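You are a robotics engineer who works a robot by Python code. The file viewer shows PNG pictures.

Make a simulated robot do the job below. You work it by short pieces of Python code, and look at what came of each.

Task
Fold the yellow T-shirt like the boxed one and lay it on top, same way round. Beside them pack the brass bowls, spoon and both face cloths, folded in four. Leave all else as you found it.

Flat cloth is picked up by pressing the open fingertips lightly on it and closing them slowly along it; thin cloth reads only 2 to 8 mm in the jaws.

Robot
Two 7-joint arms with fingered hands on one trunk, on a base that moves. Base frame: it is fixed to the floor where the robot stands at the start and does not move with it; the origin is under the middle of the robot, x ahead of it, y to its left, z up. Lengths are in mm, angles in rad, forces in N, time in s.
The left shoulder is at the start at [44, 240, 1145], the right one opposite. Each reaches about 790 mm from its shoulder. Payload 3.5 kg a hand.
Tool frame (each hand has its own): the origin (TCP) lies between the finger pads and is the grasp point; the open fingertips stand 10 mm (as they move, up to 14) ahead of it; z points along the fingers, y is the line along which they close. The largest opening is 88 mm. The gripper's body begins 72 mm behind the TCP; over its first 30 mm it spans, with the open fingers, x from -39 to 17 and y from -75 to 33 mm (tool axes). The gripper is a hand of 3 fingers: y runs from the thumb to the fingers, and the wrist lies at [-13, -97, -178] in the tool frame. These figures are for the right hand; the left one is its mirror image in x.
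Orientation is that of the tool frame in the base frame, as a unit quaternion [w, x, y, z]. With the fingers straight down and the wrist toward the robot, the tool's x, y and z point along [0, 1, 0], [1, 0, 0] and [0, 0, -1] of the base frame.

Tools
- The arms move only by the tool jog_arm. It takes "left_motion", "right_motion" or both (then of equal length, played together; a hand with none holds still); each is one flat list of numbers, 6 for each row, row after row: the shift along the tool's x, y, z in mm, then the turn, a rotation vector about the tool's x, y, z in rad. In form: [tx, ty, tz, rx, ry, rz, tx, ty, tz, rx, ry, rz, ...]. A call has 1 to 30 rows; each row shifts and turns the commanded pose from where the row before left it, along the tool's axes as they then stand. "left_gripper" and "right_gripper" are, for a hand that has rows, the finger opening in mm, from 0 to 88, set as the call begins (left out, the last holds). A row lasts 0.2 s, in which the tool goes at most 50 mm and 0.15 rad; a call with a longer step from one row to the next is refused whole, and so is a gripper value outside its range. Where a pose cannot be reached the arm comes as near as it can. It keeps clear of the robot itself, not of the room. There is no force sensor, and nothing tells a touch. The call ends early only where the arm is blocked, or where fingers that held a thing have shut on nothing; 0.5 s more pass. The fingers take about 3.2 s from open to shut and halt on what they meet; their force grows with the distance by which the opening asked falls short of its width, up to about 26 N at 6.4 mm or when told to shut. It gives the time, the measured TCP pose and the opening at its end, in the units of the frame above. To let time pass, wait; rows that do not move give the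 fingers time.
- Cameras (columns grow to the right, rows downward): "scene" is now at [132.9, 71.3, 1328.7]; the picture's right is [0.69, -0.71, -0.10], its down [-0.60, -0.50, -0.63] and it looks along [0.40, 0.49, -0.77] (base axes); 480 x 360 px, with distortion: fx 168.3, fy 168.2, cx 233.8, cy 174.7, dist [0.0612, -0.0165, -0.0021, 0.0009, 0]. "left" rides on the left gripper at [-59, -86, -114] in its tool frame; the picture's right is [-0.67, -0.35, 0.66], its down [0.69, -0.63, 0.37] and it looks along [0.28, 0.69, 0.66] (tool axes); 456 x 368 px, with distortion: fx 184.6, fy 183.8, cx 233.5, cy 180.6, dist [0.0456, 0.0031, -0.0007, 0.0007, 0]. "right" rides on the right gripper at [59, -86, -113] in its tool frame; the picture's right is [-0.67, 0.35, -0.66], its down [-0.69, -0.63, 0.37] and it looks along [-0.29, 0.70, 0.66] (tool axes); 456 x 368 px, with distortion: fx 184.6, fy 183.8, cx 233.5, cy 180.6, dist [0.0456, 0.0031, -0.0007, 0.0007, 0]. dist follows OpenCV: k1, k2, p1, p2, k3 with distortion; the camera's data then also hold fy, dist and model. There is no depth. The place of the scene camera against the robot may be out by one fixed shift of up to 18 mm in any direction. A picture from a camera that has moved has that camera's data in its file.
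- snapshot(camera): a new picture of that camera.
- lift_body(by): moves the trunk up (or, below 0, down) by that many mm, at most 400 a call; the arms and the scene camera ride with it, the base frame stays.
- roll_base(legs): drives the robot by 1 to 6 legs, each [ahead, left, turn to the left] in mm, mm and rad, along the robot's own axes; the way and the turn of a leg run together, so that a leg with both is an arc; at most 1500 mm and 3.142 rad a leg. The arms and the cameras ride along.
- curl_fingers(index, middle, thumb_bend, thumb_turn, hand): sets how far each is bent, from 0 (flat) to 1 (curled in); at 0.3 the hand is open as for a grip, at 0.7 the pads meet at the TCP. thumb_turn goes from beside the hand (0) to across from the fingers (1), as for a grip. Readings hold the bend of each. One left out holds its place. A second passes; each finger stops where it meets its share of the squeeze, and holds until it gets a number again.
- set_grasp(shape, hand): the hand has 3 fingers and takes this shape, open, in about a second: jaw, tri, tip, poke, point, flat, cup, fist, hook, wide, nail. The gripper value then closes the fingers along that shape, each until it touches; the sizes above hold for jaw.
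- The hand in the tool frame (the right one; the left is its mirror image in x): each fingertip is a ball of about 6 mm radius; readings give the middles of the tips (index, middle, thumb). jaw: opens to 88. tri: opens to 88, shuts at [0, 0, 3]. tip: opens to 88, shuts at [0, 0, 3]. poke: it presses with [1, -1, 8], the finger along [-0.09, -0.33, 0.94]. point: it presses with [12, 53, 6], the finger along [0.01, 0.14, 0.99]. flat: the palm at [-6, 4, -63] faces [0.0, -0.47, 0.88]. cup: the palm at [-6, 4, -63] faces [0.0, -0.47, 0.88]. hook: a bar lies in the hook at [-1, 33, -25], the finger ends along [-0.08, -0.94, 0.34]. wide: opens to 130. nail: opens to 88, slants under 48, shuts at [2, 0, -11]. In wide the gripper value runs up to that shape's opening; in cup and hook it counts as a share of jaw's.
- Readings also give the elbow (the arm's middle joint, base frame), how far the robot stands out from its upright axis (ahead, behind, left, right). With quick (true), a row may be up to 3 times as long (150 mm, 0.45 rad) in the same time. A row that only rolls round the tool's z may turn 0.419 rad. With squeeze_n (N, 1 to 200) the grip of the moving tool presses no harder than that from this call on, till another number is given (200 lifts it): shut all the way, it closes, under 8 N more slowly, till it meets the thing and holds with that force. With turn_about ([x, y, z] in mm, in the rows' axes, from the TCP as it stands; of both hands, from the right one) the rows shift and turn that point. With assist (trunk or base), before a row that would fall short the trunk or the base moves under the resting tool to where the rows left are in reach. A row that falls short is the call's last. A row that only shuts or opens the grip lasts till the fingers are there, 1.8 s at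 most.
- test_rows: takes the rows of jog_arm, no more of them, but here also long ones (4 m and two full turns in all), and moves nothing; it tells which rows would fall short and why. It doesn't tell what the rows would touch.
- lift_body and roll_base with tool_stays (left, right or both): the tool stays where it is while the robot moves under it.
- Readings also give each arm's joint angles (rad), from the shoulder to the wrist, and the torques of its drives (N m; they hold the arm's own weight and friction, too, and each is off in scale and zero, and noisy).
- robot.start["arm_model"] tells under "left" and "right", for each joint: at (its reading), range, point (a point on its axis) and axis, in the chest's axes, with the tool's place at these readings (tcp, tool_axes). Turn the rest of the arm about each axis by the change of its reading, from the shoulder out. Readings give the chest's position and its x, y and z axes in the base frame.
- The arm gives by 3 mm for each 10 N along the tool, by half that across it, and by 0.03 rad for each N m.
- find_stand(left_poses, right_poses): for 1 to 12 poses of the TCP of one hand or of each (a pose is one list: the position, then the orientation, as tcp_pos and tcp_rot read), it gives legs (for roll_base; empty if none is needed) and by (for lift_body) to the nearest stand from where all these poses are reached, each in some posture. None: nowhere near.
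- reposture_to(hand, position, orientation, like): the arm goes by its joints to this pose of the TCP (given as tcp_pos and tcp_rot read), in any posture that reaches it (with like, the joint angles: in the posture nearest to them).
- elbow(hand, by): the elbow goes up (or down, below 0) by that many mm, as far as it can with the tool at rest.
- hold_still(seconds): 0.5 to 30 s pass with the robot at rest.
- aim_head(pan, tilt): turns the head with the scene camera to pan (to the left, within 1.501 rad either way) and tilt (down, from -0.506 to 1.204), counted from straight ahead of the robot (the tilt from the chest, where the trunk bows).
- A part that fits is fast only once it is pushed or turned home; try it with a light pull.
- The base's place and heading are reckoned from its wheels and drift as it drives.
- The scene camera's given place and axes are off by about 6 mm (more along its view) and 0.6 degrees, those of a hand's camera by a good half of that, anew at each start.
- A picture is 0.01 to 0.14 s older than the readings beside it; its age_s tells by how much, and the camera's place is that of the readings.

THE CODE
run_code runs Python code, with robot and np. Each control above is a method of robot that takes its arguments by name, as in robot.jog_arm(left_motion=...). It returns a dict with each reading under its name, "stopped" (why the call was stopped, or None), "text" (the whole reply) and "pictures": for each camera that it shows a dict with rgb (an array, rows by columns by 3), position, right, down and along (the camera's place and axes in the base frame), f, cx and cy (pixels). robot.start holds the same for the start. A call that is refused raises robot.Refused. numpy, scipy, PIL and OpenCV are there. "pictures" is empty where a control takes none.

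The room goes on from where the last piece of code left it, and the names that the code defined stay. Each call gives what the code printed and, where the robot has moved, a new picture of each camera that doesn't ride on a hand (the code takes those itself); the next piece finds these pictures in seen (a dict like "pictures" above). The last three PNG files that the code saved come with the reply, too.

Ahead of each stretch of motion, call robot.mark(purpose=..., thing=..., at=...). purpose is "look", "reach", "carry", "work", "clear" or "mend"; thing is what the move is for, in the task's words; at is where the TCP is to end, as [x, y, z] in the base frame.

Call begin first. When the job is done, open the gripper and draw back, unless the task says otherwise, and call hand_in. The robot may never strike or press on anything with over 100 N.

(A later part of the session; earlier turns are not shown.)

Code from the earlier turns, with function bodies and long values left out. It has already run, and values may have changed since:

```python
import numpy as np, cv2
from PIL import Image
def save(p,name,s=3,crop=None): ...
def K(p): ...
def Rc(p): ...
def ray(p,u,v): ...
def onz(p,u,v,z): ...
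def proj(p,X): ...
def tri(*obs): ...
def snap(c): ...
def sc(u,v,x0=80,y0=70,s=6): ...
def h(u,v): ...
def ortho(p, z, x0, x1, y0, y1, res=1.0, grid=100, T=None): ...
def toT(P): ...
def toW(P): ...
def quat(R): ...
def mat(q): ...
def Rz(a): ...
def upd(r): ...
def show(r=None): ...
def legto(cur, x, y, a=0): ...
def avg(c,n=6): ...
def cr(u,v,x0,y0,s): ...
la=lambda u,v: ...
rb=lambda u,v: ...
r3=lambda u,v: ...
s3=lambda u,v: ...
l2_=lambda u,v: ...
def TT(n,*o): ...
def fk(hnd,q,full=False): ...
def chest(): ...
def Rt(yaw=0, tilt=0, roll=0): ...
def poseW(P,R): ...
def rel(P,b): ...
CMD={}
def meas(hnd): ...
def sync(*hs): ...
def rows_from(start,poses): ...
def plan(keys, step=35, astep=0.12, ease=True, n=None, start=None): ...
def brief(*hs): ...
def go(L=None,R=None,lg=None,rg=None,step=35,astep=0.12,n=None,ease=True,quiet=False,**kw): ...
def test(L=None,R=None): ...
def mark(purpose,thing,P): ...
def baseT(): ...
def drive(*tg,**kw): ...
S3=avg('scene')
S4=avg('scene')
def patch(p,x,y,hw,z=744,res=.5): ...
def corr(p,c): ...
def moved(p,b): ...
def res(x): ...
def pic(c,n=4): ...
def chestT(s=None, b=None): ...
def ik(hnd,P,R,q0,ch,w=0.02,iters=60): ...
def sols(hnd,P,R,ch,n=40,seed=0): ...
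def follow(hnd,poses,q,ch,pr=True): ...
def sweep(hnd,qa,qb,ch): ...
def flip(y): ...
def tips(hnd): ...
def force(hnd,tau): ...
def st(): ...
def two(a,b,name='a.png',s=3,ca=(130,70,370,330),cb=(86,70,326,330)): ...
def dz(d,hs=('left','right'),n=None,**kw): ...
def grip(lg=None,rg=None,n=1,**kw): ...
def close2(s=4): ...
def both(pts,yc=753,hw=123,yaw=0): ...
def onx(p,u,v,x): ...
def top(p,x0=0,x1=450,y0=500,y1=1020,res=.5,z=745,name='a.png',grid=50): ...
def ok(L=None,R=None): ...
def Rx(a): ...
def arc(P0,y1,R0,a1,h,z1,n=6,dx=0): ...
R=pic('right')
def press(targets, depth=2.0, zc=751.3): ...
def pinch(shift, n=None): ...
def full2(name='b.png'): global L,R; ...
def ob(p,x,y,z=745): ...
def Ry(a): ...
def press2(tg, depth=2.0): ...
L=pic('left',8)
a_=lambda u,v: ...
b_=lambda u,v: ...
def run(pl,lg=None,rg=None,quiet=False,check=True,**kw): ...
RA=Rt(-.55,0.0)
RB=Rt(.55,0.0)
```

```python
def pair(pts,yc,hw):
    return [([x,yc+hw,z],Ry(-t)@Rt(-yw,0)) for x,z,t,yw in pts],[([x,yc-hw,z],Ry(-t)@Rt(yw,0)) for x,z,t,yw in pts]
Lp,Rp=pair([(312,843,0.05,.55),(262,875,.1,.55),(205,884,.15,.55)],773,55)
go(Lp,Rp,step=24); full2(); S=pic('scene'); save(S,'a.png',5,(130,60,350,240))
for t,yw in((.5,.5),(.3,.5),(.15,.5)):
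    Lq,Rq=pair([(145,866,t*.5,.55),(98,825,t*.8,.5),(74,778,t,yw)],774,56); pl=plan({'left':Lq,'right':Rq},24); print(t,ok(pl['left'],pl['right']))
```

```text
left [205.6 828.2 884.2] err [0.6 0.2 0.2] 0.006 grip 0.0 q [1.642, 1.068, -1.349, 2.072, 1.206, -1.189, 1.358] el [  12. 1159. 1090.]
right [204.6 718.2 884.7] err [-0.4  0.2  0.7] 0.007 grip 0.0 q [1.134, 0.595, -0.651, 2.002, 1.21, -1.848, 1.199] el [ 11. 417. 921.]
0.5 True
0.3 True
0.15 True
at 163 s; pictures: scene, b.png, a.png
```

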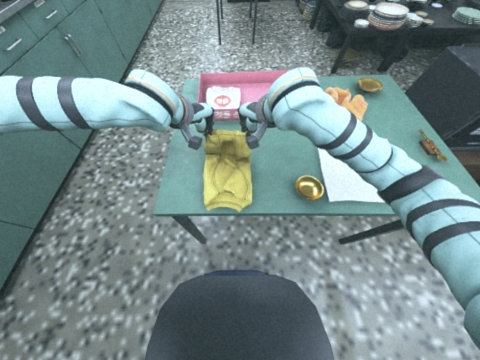

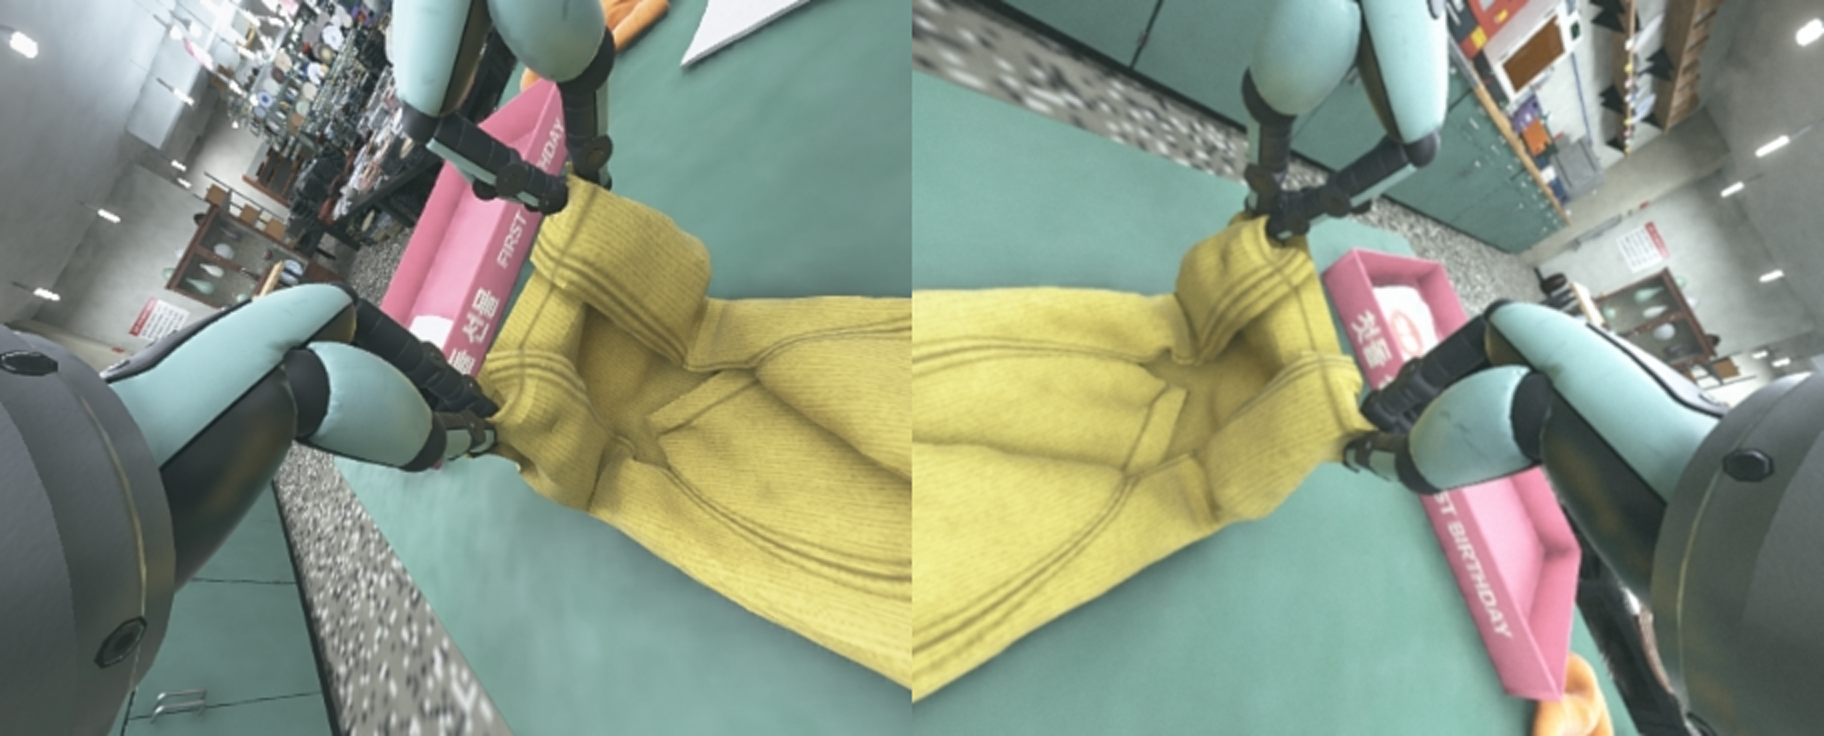

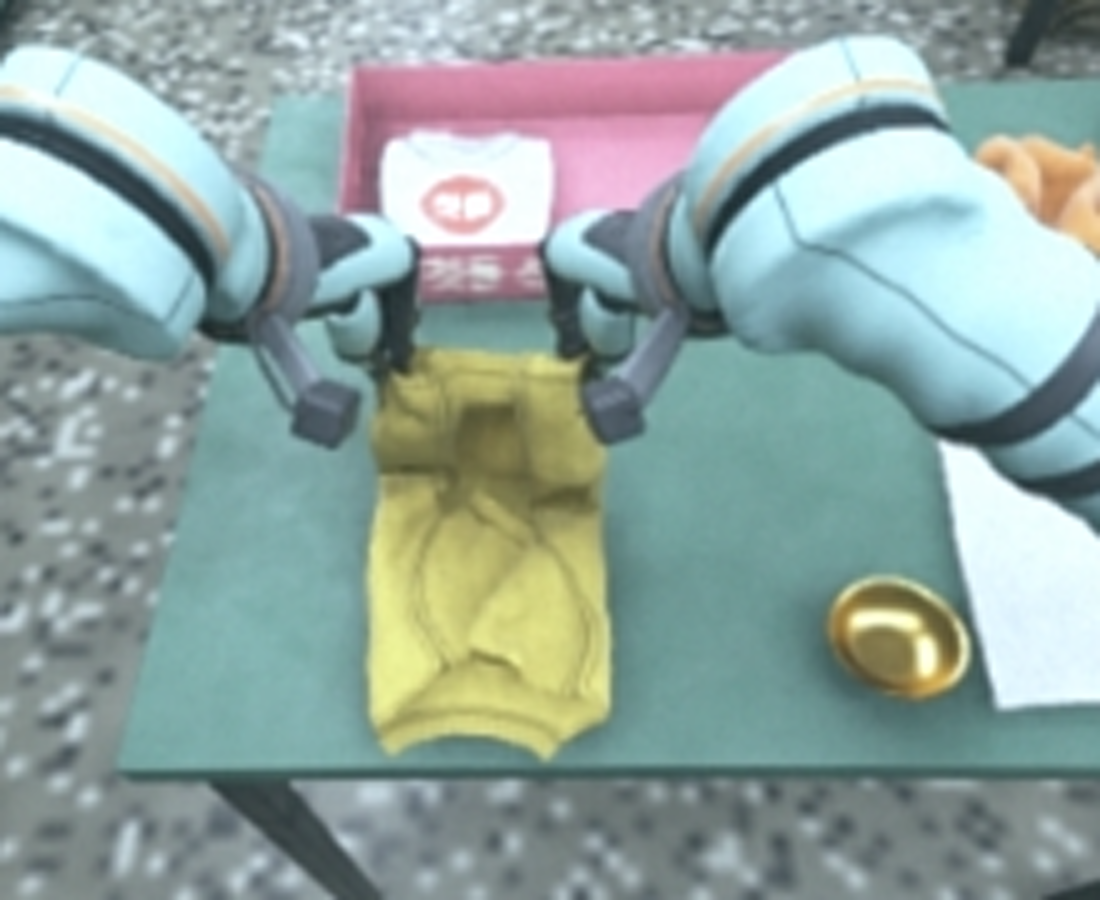

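```python
Lq,Rq=pair([(145,868,.25,.55),(98,828,.4,.5),(72,778,.5,.5)],774,57)
go(Lq,Rq,step=22); full2(); S=pic('scene'); top(S,x0=-20,z=755);
```

```text
left [ 71.8 831.1 778.2] err [-0.2  0.1  0.2] 0.002 grip 0.0 q [1.175, 0.916, -1.607, 2.48, 0.3, -1.824, 1.991] el [ -18. 1163.  952.]
right [ 70.7 717.3 779.1] err [-1.3  0.3  1.1] 0.004 grip 0.0 q [0.74, 0.637, -1.164, 2.4, 0.222, -1.794, 1.485] el [-86. 380. 835.]
at 171 s; pictures: scene, b.png, a.png
```

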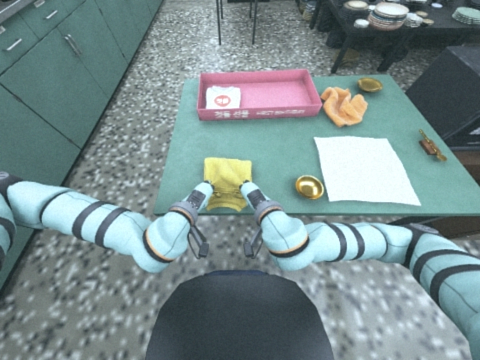

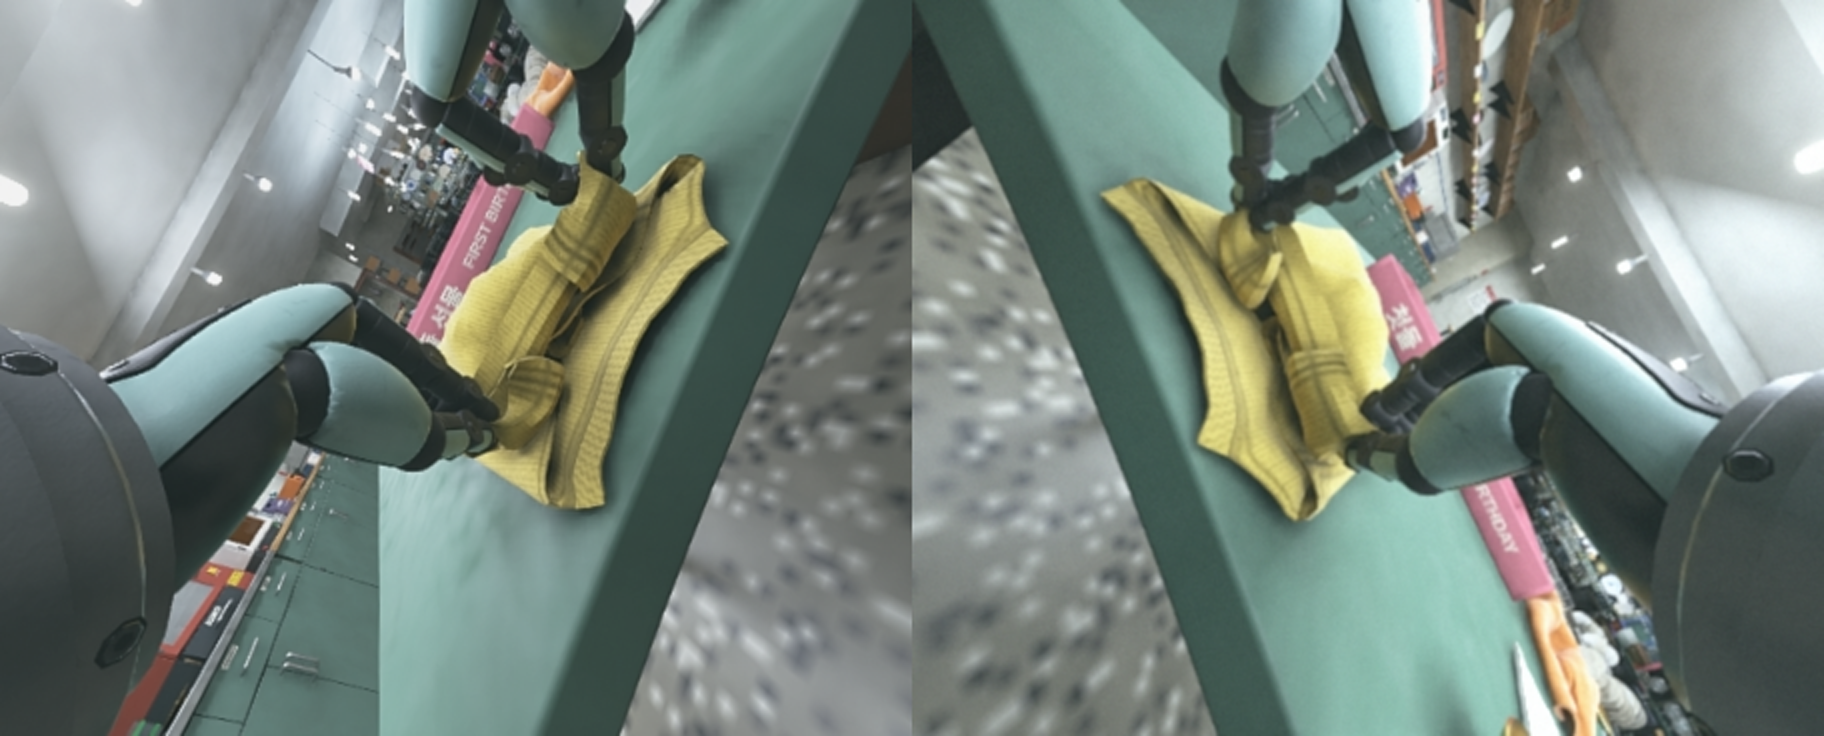

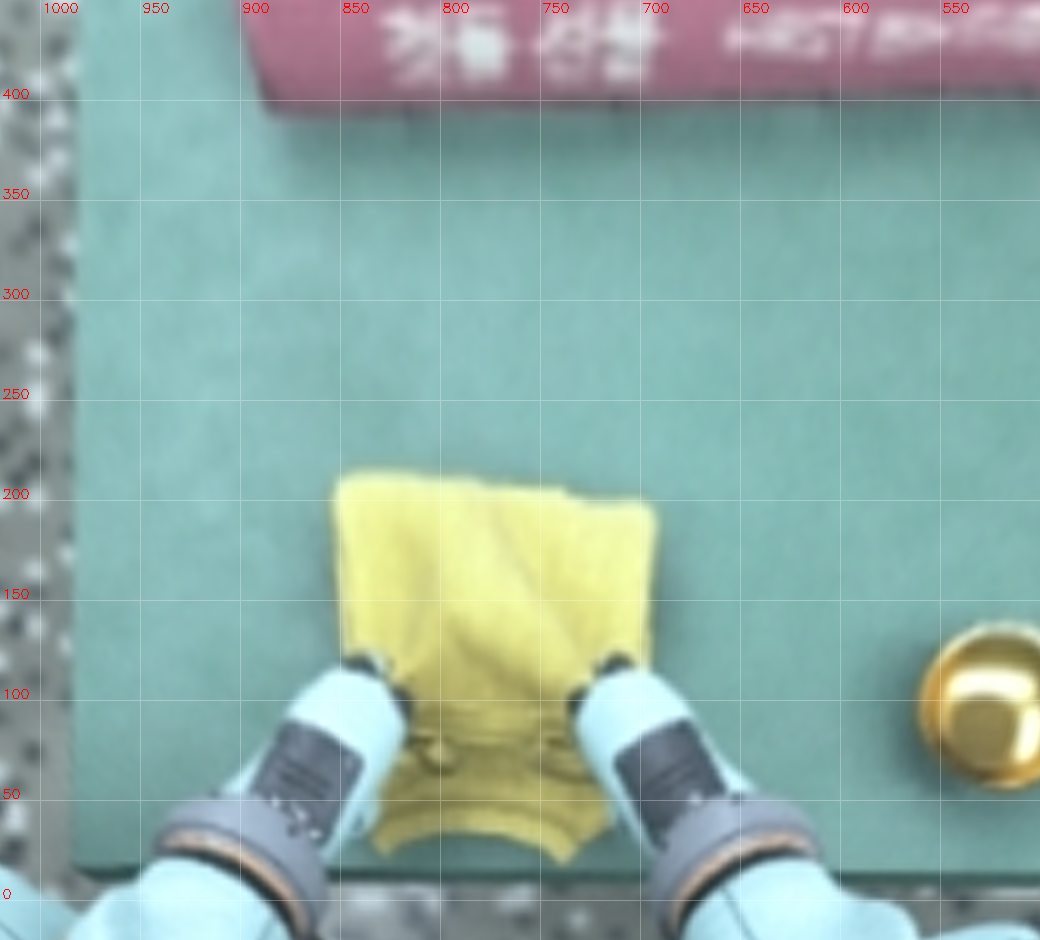

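```python
Lq,Rq=pair([(60,771,.5,.45)],774,58); go(Lq,Rq,n=3,quiet=True)
mark('clear','yellow T-shirt',[150,840,830])
Lq,Rq=pair([(58,773,.5,.45),(52,777,.5,.45)],774,61); go(Lq,Rq,lg=20,rg=20,n=4,ease=False,quiet=True)
Lq,Rq=pair([(55,800,.35,.45),(120,835,.1,.5),(180,820,0,.55)],774,70); go(Lq,Rq,step=30)
full2(); S=pic('scene'); top(S,x0=-20,z=755);
```

```text
left hand would fall short: row 1, 2 (row 1: joint 4 at its end (1 is at the shoulder); short by 5.0 mm and 0.035 rad; another posture of the arm reaches the last pose; with assist the robot looks for a place from which the rows are in reach)
left fingertips at the last pose, as now bent (base frame): [[137.0, 1190.0, 817.0], [140.0, 1204.0, 817.0], [106.0, 1203.0, 818.0]]
right fingertips at the last pose, as now bent (base frame): [[172.0, 1080.0, 818.0], [184.0, 1071.0, 818.0], [154.0, 1052.0, 818.0]]
Traceback (most recent call last):
  File "code68", line 5, in <module>
    Lq,Rq=pair([(55,800,.35,.45),(120,835,.1,.5),(180,820,0,.55)],774,70); go(Lq,Rq,step=30)
                                                                           ~~^^^^^^^^^^^^^^^
  File "code13", line 53, in go
    return run(plan(keys,step,astep,ease,n),lg,rg,quiet,**kw)
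  File "code57", line 6, in run
    if not ok(k.get('left'),k.get('right')): raise RuntimeError('not in reach; nothing moved')
                                             ^^^^^^^^^^^^^^^^^^^^^^^^^^^^^^^^^^^^^^^^^^^^^^^^^
RuntimeError: not in reach; nothing moved
at 173 s; pictures: scene
```

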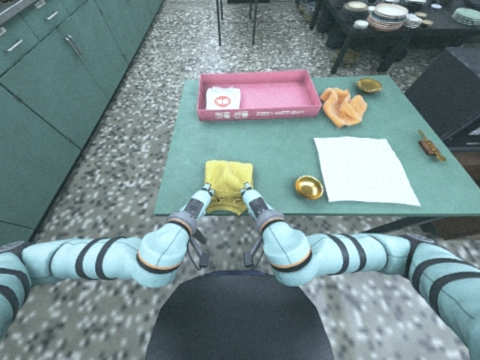

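```python
brief()
Lq,Rq=pair([(64,797,.3,.4),(115,828,.05,.45),(175,818,0,.5)],774,68); go(Lq,Rq,step=30)
full2(); S=pic('scene'); top(S,x0=-20,z=755);
```

```text
left [ 52.4 835.3 777. ] err [ 0.4  0.3 -0. ] 0.007 grip 22.4 q [0.656, 0.813, -1.175, 2.512, 0.143, -1.733, 1.548] el [-115. 1172.  856.]
right [ 51.3 713.4 778.4] err [-0.7  0.4  1.4] 0.008 grip 20.2 q [0.675, 0.614, -1.187, 2.433, 0.169, -1.857, 1.527] el [-105.  382.  825.]
left [175.7 841.5 818.6] err [ 0.7 -0.5  0.6] 0.005 grip 22.2 q [0.731, 0.234, -0.234, 2.047, 1.129, -2.176, 0.899] el [ -80. 1026.  808.]
right [173.8 705.9 819.6] err [-1.2 -0.1  1.6] 0.002 grip 20.0 q [0.918, 0.48, -0.565, 2.011, 1.176, -1.953, 1.175] el [-30. 430. 860.]
at 175 s; pictures: scene, b.png, a.png
```

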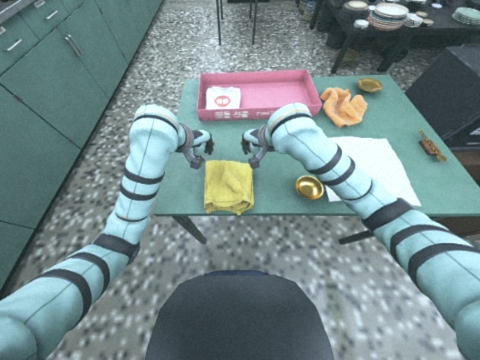

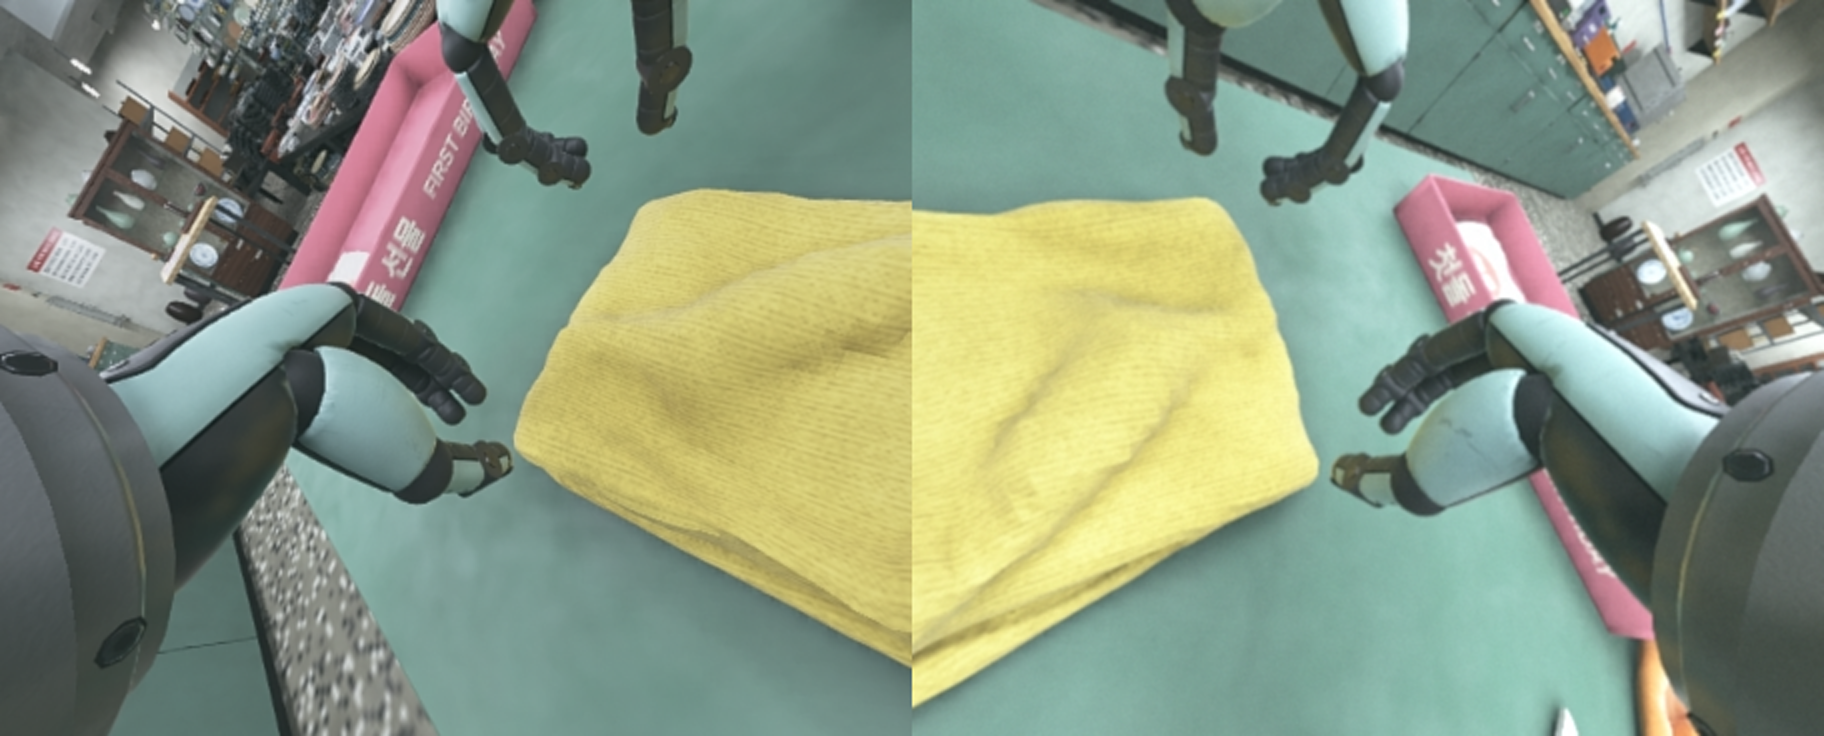

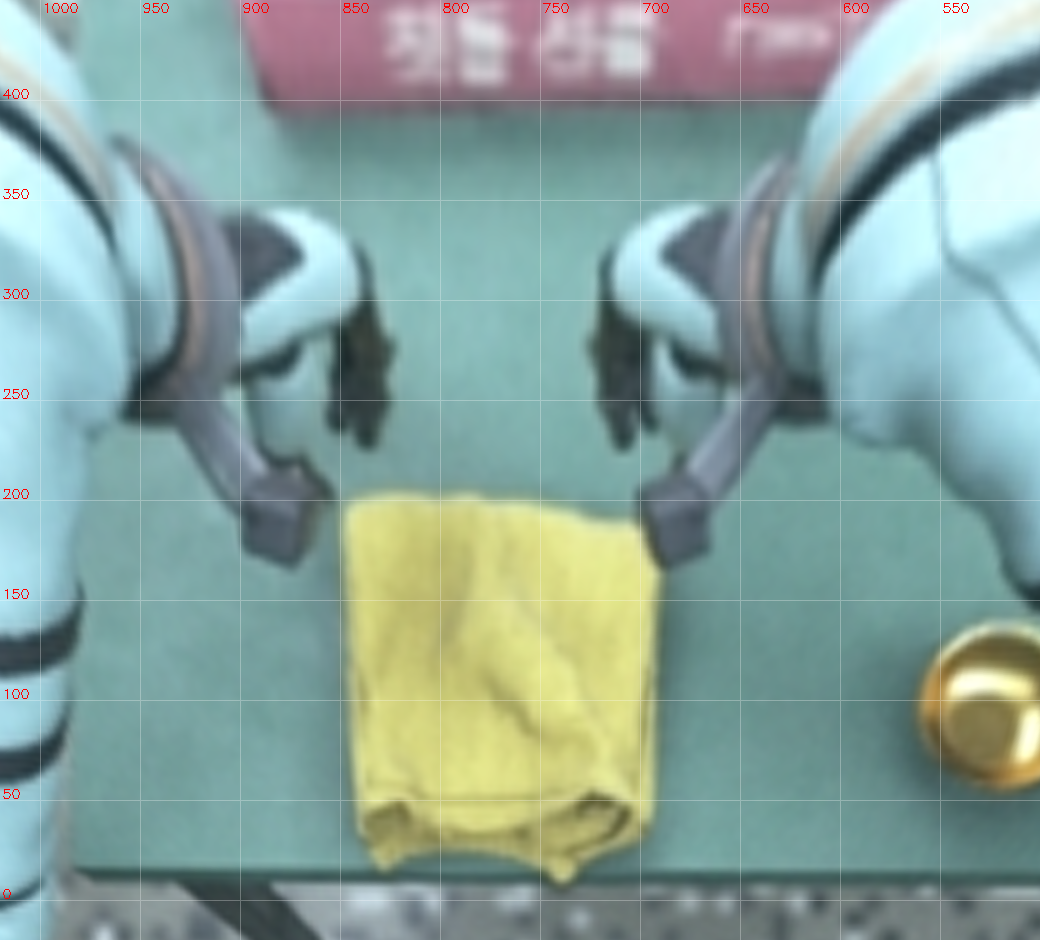

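```python
mark('reach','yellow T-shirt',[194,829,757])
upd(robot.elbow(hand='left',by=190)); upd(robot.elbow(hand='right',by=140)); sync()
RA=Ry(.3)@Rt(-.55,0); RB=Ry(.3)@Rt(.55,0)
go([([192,832,800],RA),([195,829,778],RA)],[([181,707,800],RB),([182,709,778],RB)],lg=24,rg=24,step=25); print(tips('left'),tips('right'))
L1=L;R1=R; full2()
Image.fromarray(np.hstack([top(L,120,260,750,890,.25,name=None,grid=20,z=752),top(R,120,260,650,790,.25,name=None,grid=20,z=752)])).save('a.png')
```

```text
left [194.1 828.4 777.9] err [-0.9 -0.6 -0.1] 0.006 grip 25.2 q [1.288, 0.831, -1.065, 1.709, 1.587, -1.379, 1.007] el [  15. 1131.  981.]
right [181.2 708.8 778.4] err [-0.8 -0.2  0.4] 0.002 grip 23.2 q [1.347, 0.78, -1.138, 1.731, 1.552, -1.365, 1.114] el [ 28. 390. 987.]
[[205.1564 815.0565 771.5027]
 [212.0195 826.6919 769.217 ]
 [178.589  838.5503 780.5749]] [[192.3327 722.0031 772.2198]
 [199.4859 709.2925 769.6814]
 [164.5839 699.6613 780.2267]]
at 182 s; pictures: scene, b.png, a.png
```

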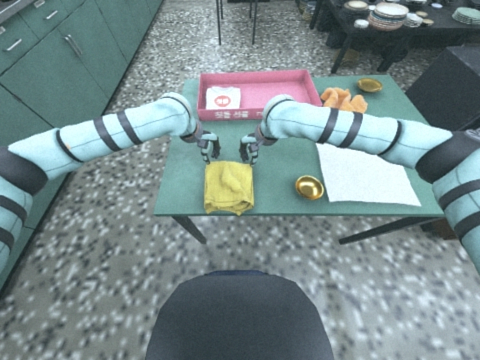

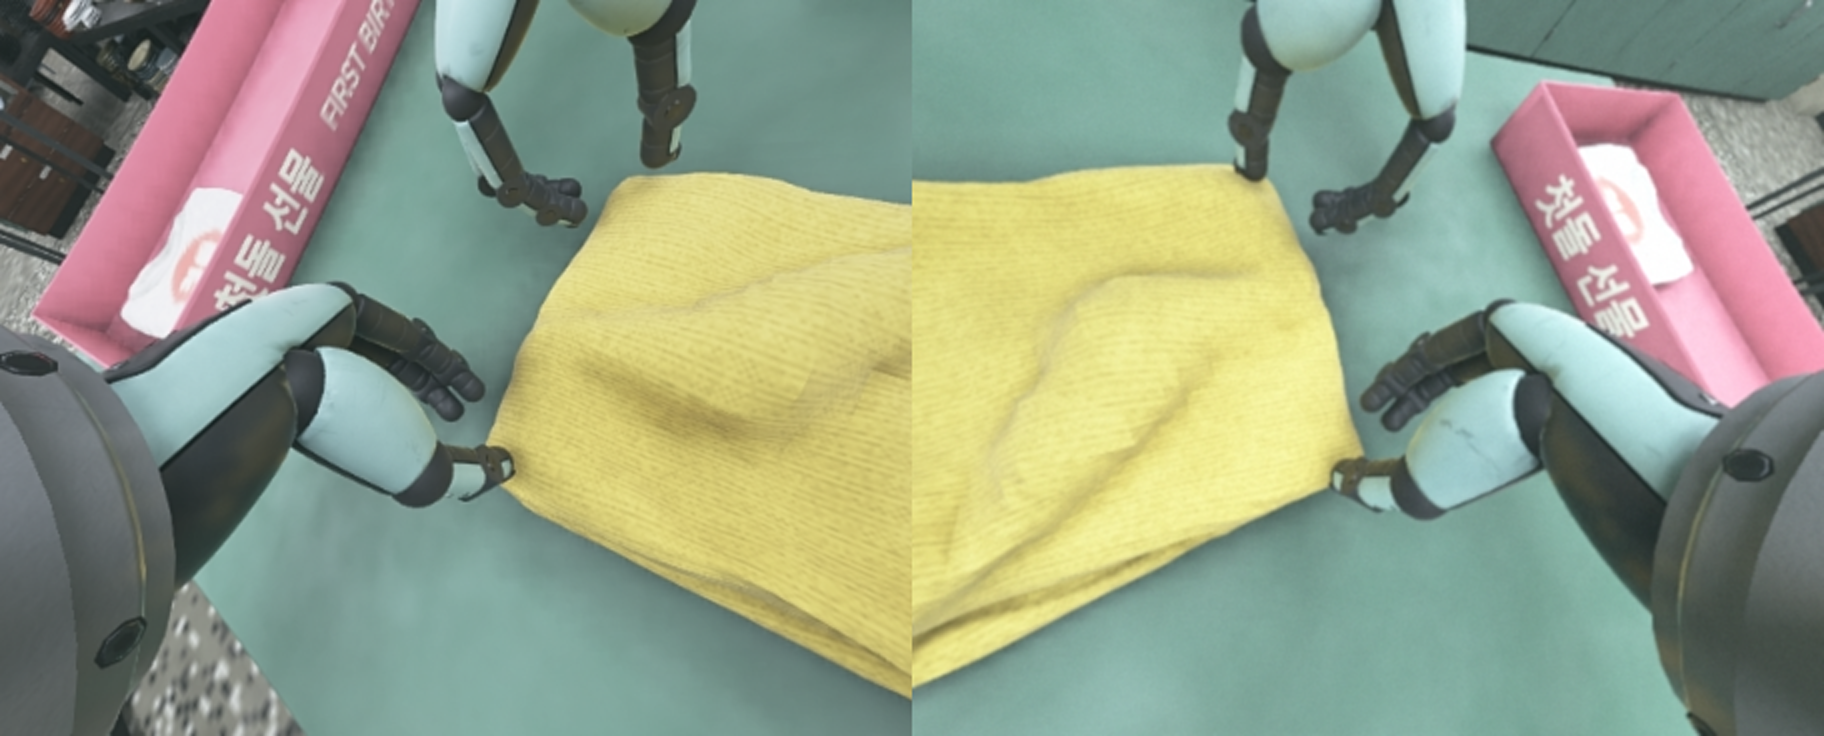

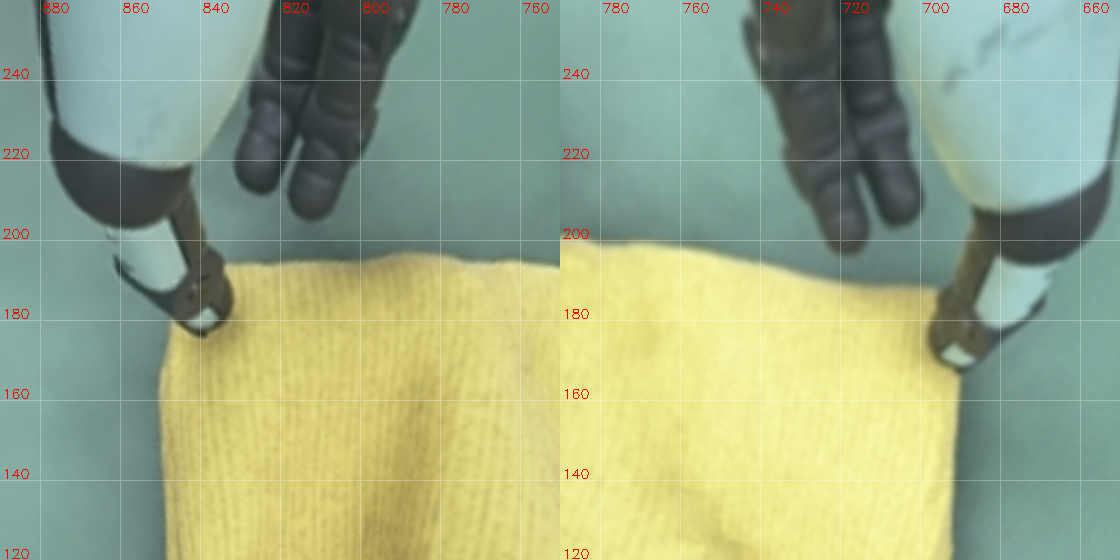

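```python
press2({'left':(193,828,RA),'right':(185.5,710,RB)},0.8); st()
pinch({'left':-6,'right':-6}); st()
mark('carry','yellow T-shirt',[190,830,800])
Pl=CMD['left'][0];Pr=CMD['right'][0]
go([(Pl+[0,0,45],Ry(.25)@Rt(-.55,0))],[(Pr+[4,0,45],Ry(.25)@Rt(.55,0))],step=15); full2(); S=pic('scene'); save(S,'a.png',5,(130,60,350,240))
```

```text
left [193.4 827.8 756. ] err [-0.5 -0.8  0.9] g 25.4 tipz [749.6 747.3 758.7] tau [12.81, 4.14, 5.31, 1.92, -0.1, 0.22] bend [0.6, 0.59, 0.58, 1.0]
right [185.8 709.3 755.4] err [-0.5 -0.8  0.6] g 23.2 tipz [749.3 746.7 757.2] tau [11.01, 4.04, 4.31, 1.76, -0.11, 0.08] bend [0.59, 0.59, 0.6, 1.0]
left [189.1 831.1 756.1] err [ 0.1 -0.6  1. ] g 0.0 tipz [751.9 752.6 755.3] tau [11.81, 5.69, 4.41, 1.82, -0.14, -0.21] bend [0.68, 0.72, 0.7, 1.0]
right [180.5 707.3 755.3] err [-0.9  0.2  0.5] g 0.0 tipz [752.4 753.6 752.9] tau [11.49, 4.75, 4.44, 1.46, -0.22, -0.11] bend [0.68, 0.73, 0.7, 1.0]
left [188.9 831.4 800.3] err [-0.1 -0.3  0.2] 0.006 grip 0.0 q [1.307, 0.878, -1.052, 1.798, 1.571, -1.396, 1.061] el [  12. 1141.  993.]
right [184.5 706.5 800.1] err [-0.9 -0.5  0.3] 0.006 grip 0.0 q [1.374, 0.812, -1.124, 1.782, 1.543, -1.382, 1.15] el [ 29. 385. 999.]
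at 192 s; pictures: scene, b.png, a.png
```

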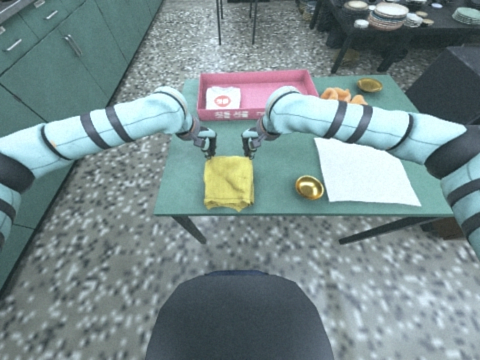

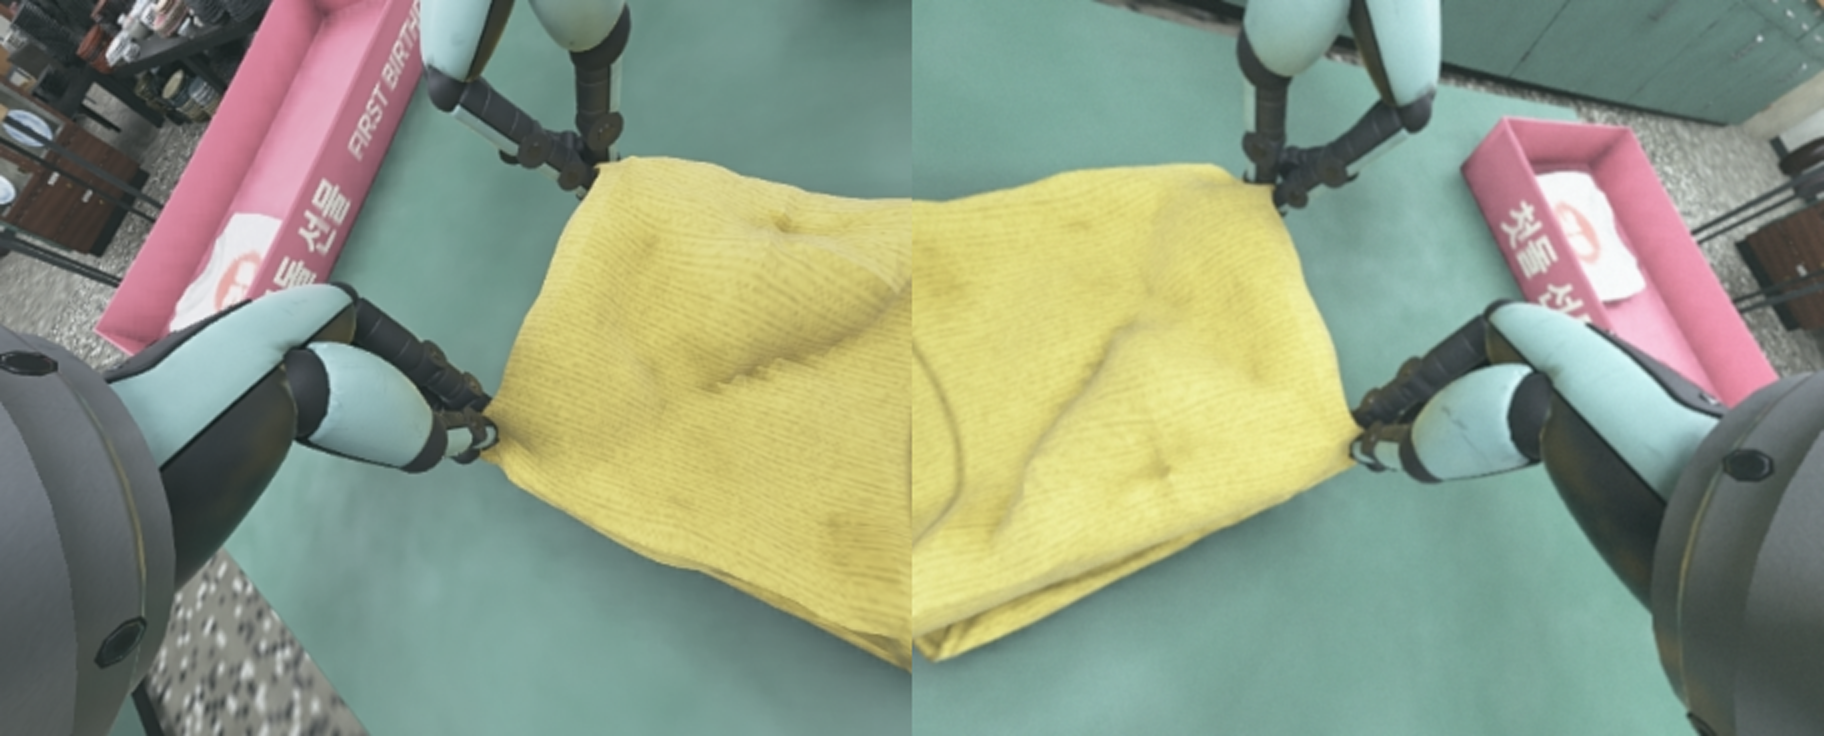

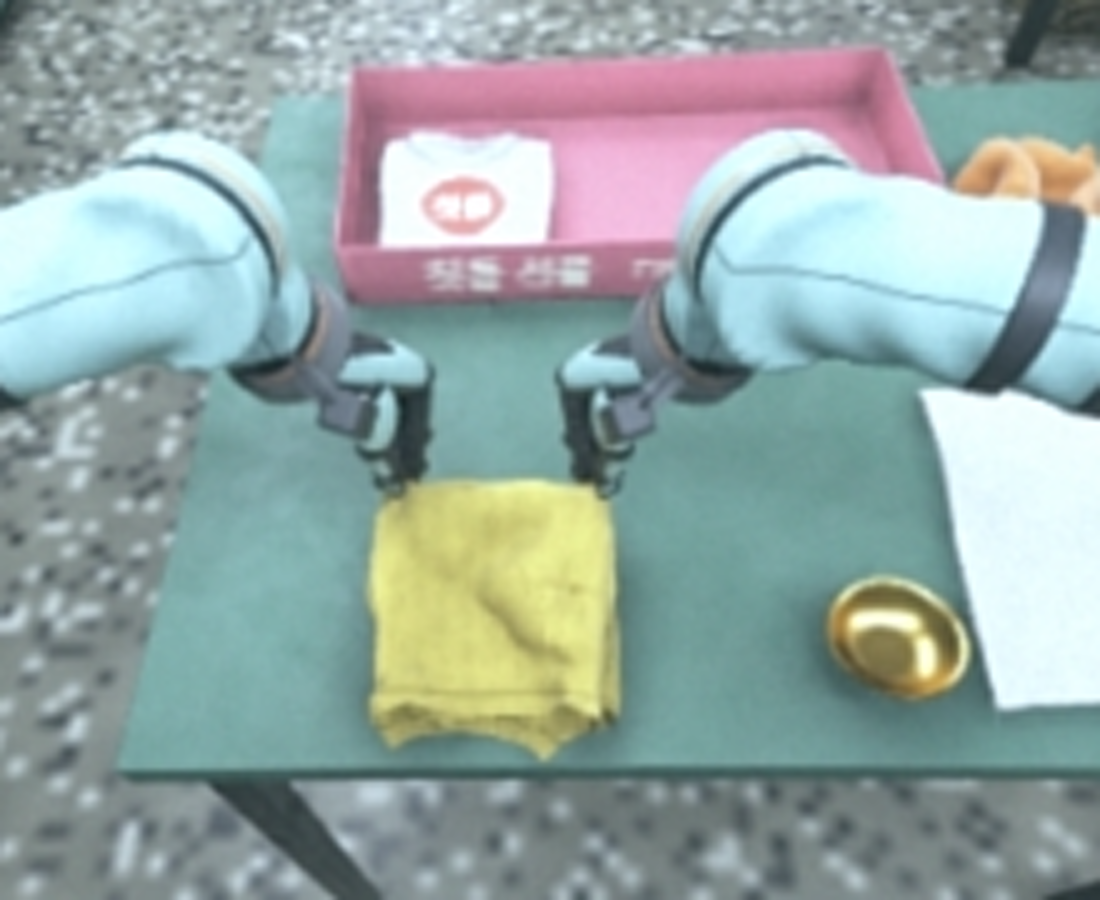

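```python
mark('carry','yellow T-shirt',[410,860,1012])
Lq,Rq=pair([(192,880,-.1,.55),(225,965,.1,.55),(300,1075,.3,.5)],762,62); go(Lq,Rq,step=26)
S=pic('scene'); save(S,'a.png',3); full2()
```

```text
left [ 300.8  823.3 1074.6] err [ 0.8 -0.7 -0.4] 0.005 grip 0.0 q [1.745, 0.899, -0.888, 1.644, 1.517, -1.518, 1.021] el [  37. 1111. 1114.]
right [ 300.7  699.4 1074.6] err [ 0.7 -0.6 -0.4] 0.011 grip 0.0 q [1.791, 0.873, -0.944, 1.623, 1.51, -1.503, 1.066] el [  42.  404. 1123.]
at 197 s; pictures: scene, a.png, b.png
```

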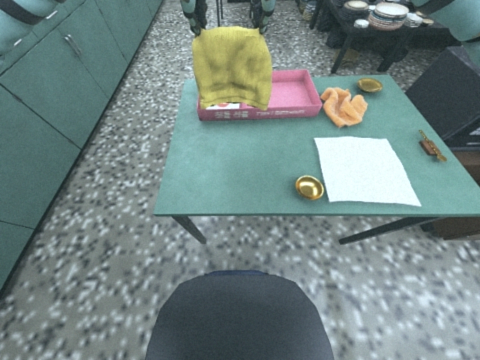

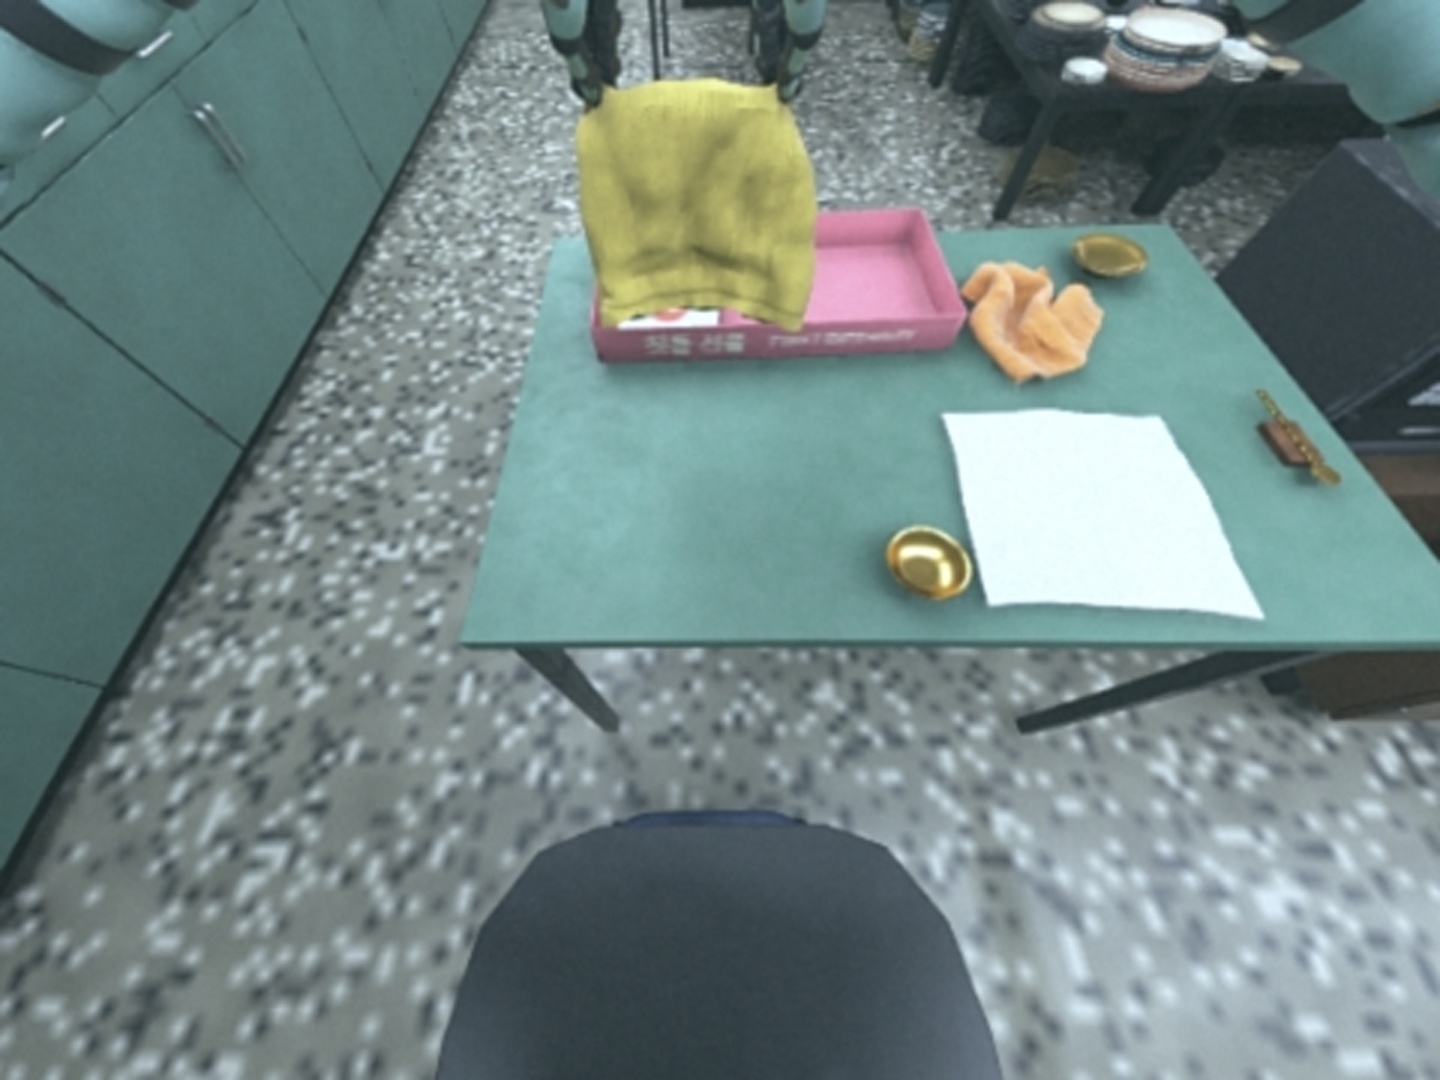

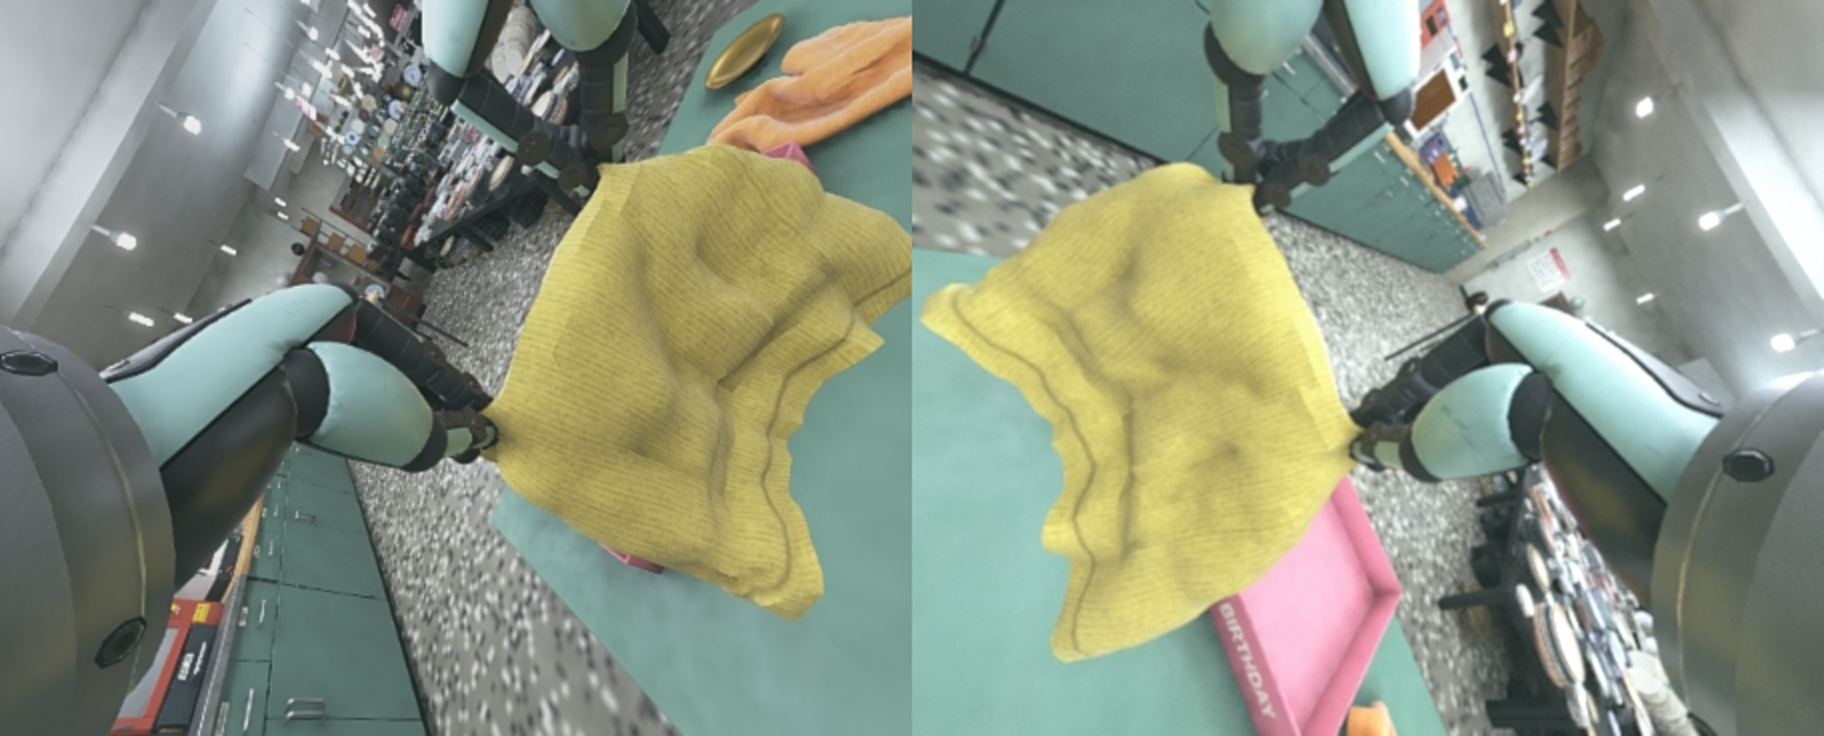

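```python
TT('hem L',(L,*cr(797,618,0,0,2)),(S,*cr(603,325,0,0,3)))
TT('hem R',(R,*cr(1060-912,660,0,0,2)),(S,*cr(800,331,0,0,3)))
TT('hem mid',(L,*cr(790,437,0,0,2)),(R,*cr(1052-912,425,0,0,2)))
r=upd(robot.lift_body(by=-65)); sync(); print(r['stopped']); brief()
drive((-236,788,0)); brief()
S=pic('scene'); save(S,'a.png',3); full2()
```

```text
hem L [241.7 836.3 934. ] [0.2, 0.2]
hem R [248.4 662.8 920.1] [1.0, 1.0]
hem mid [266.  763.9 932.7] [1.8, 1.8]
None
left [ 299.6  823.1 1011.7] err [0. 0. 0.] 0.0 grip 0.0 q [1.876, 0.976, -0.859, 1.768, 1.583, -1.625, 1.136] el [  65. 1121. 1042.]
right [ 299.3  698.5 1011.5] err [0. 0. 0.] 0.0 grip 0.0 q [1.901, 0.939, -0.885, 1.754, 1.564, -1.634, 1.18] el [  71.  395. 1045.]
base [-239.784  789.222    0.001] None
left [ 406.7  860.5 1008.3] err [0. 0. 0.] 0.0 grip 0.0 q [1.873, 0.972, -0.859, 1.763, 1.581, -1.623, 1.131] el [ 168. 1158. 1041.]
right [ 406.6  736.6 1008.1] err [0. 0. 0.] 0.0 grip 0.0 q [1.899, 0.934, -0.887, 1.749, 1.564, -1.63, 1.176] el [ 176.  433. 1044.]
at 203 s; pictures: scene, a.png, b.png
```

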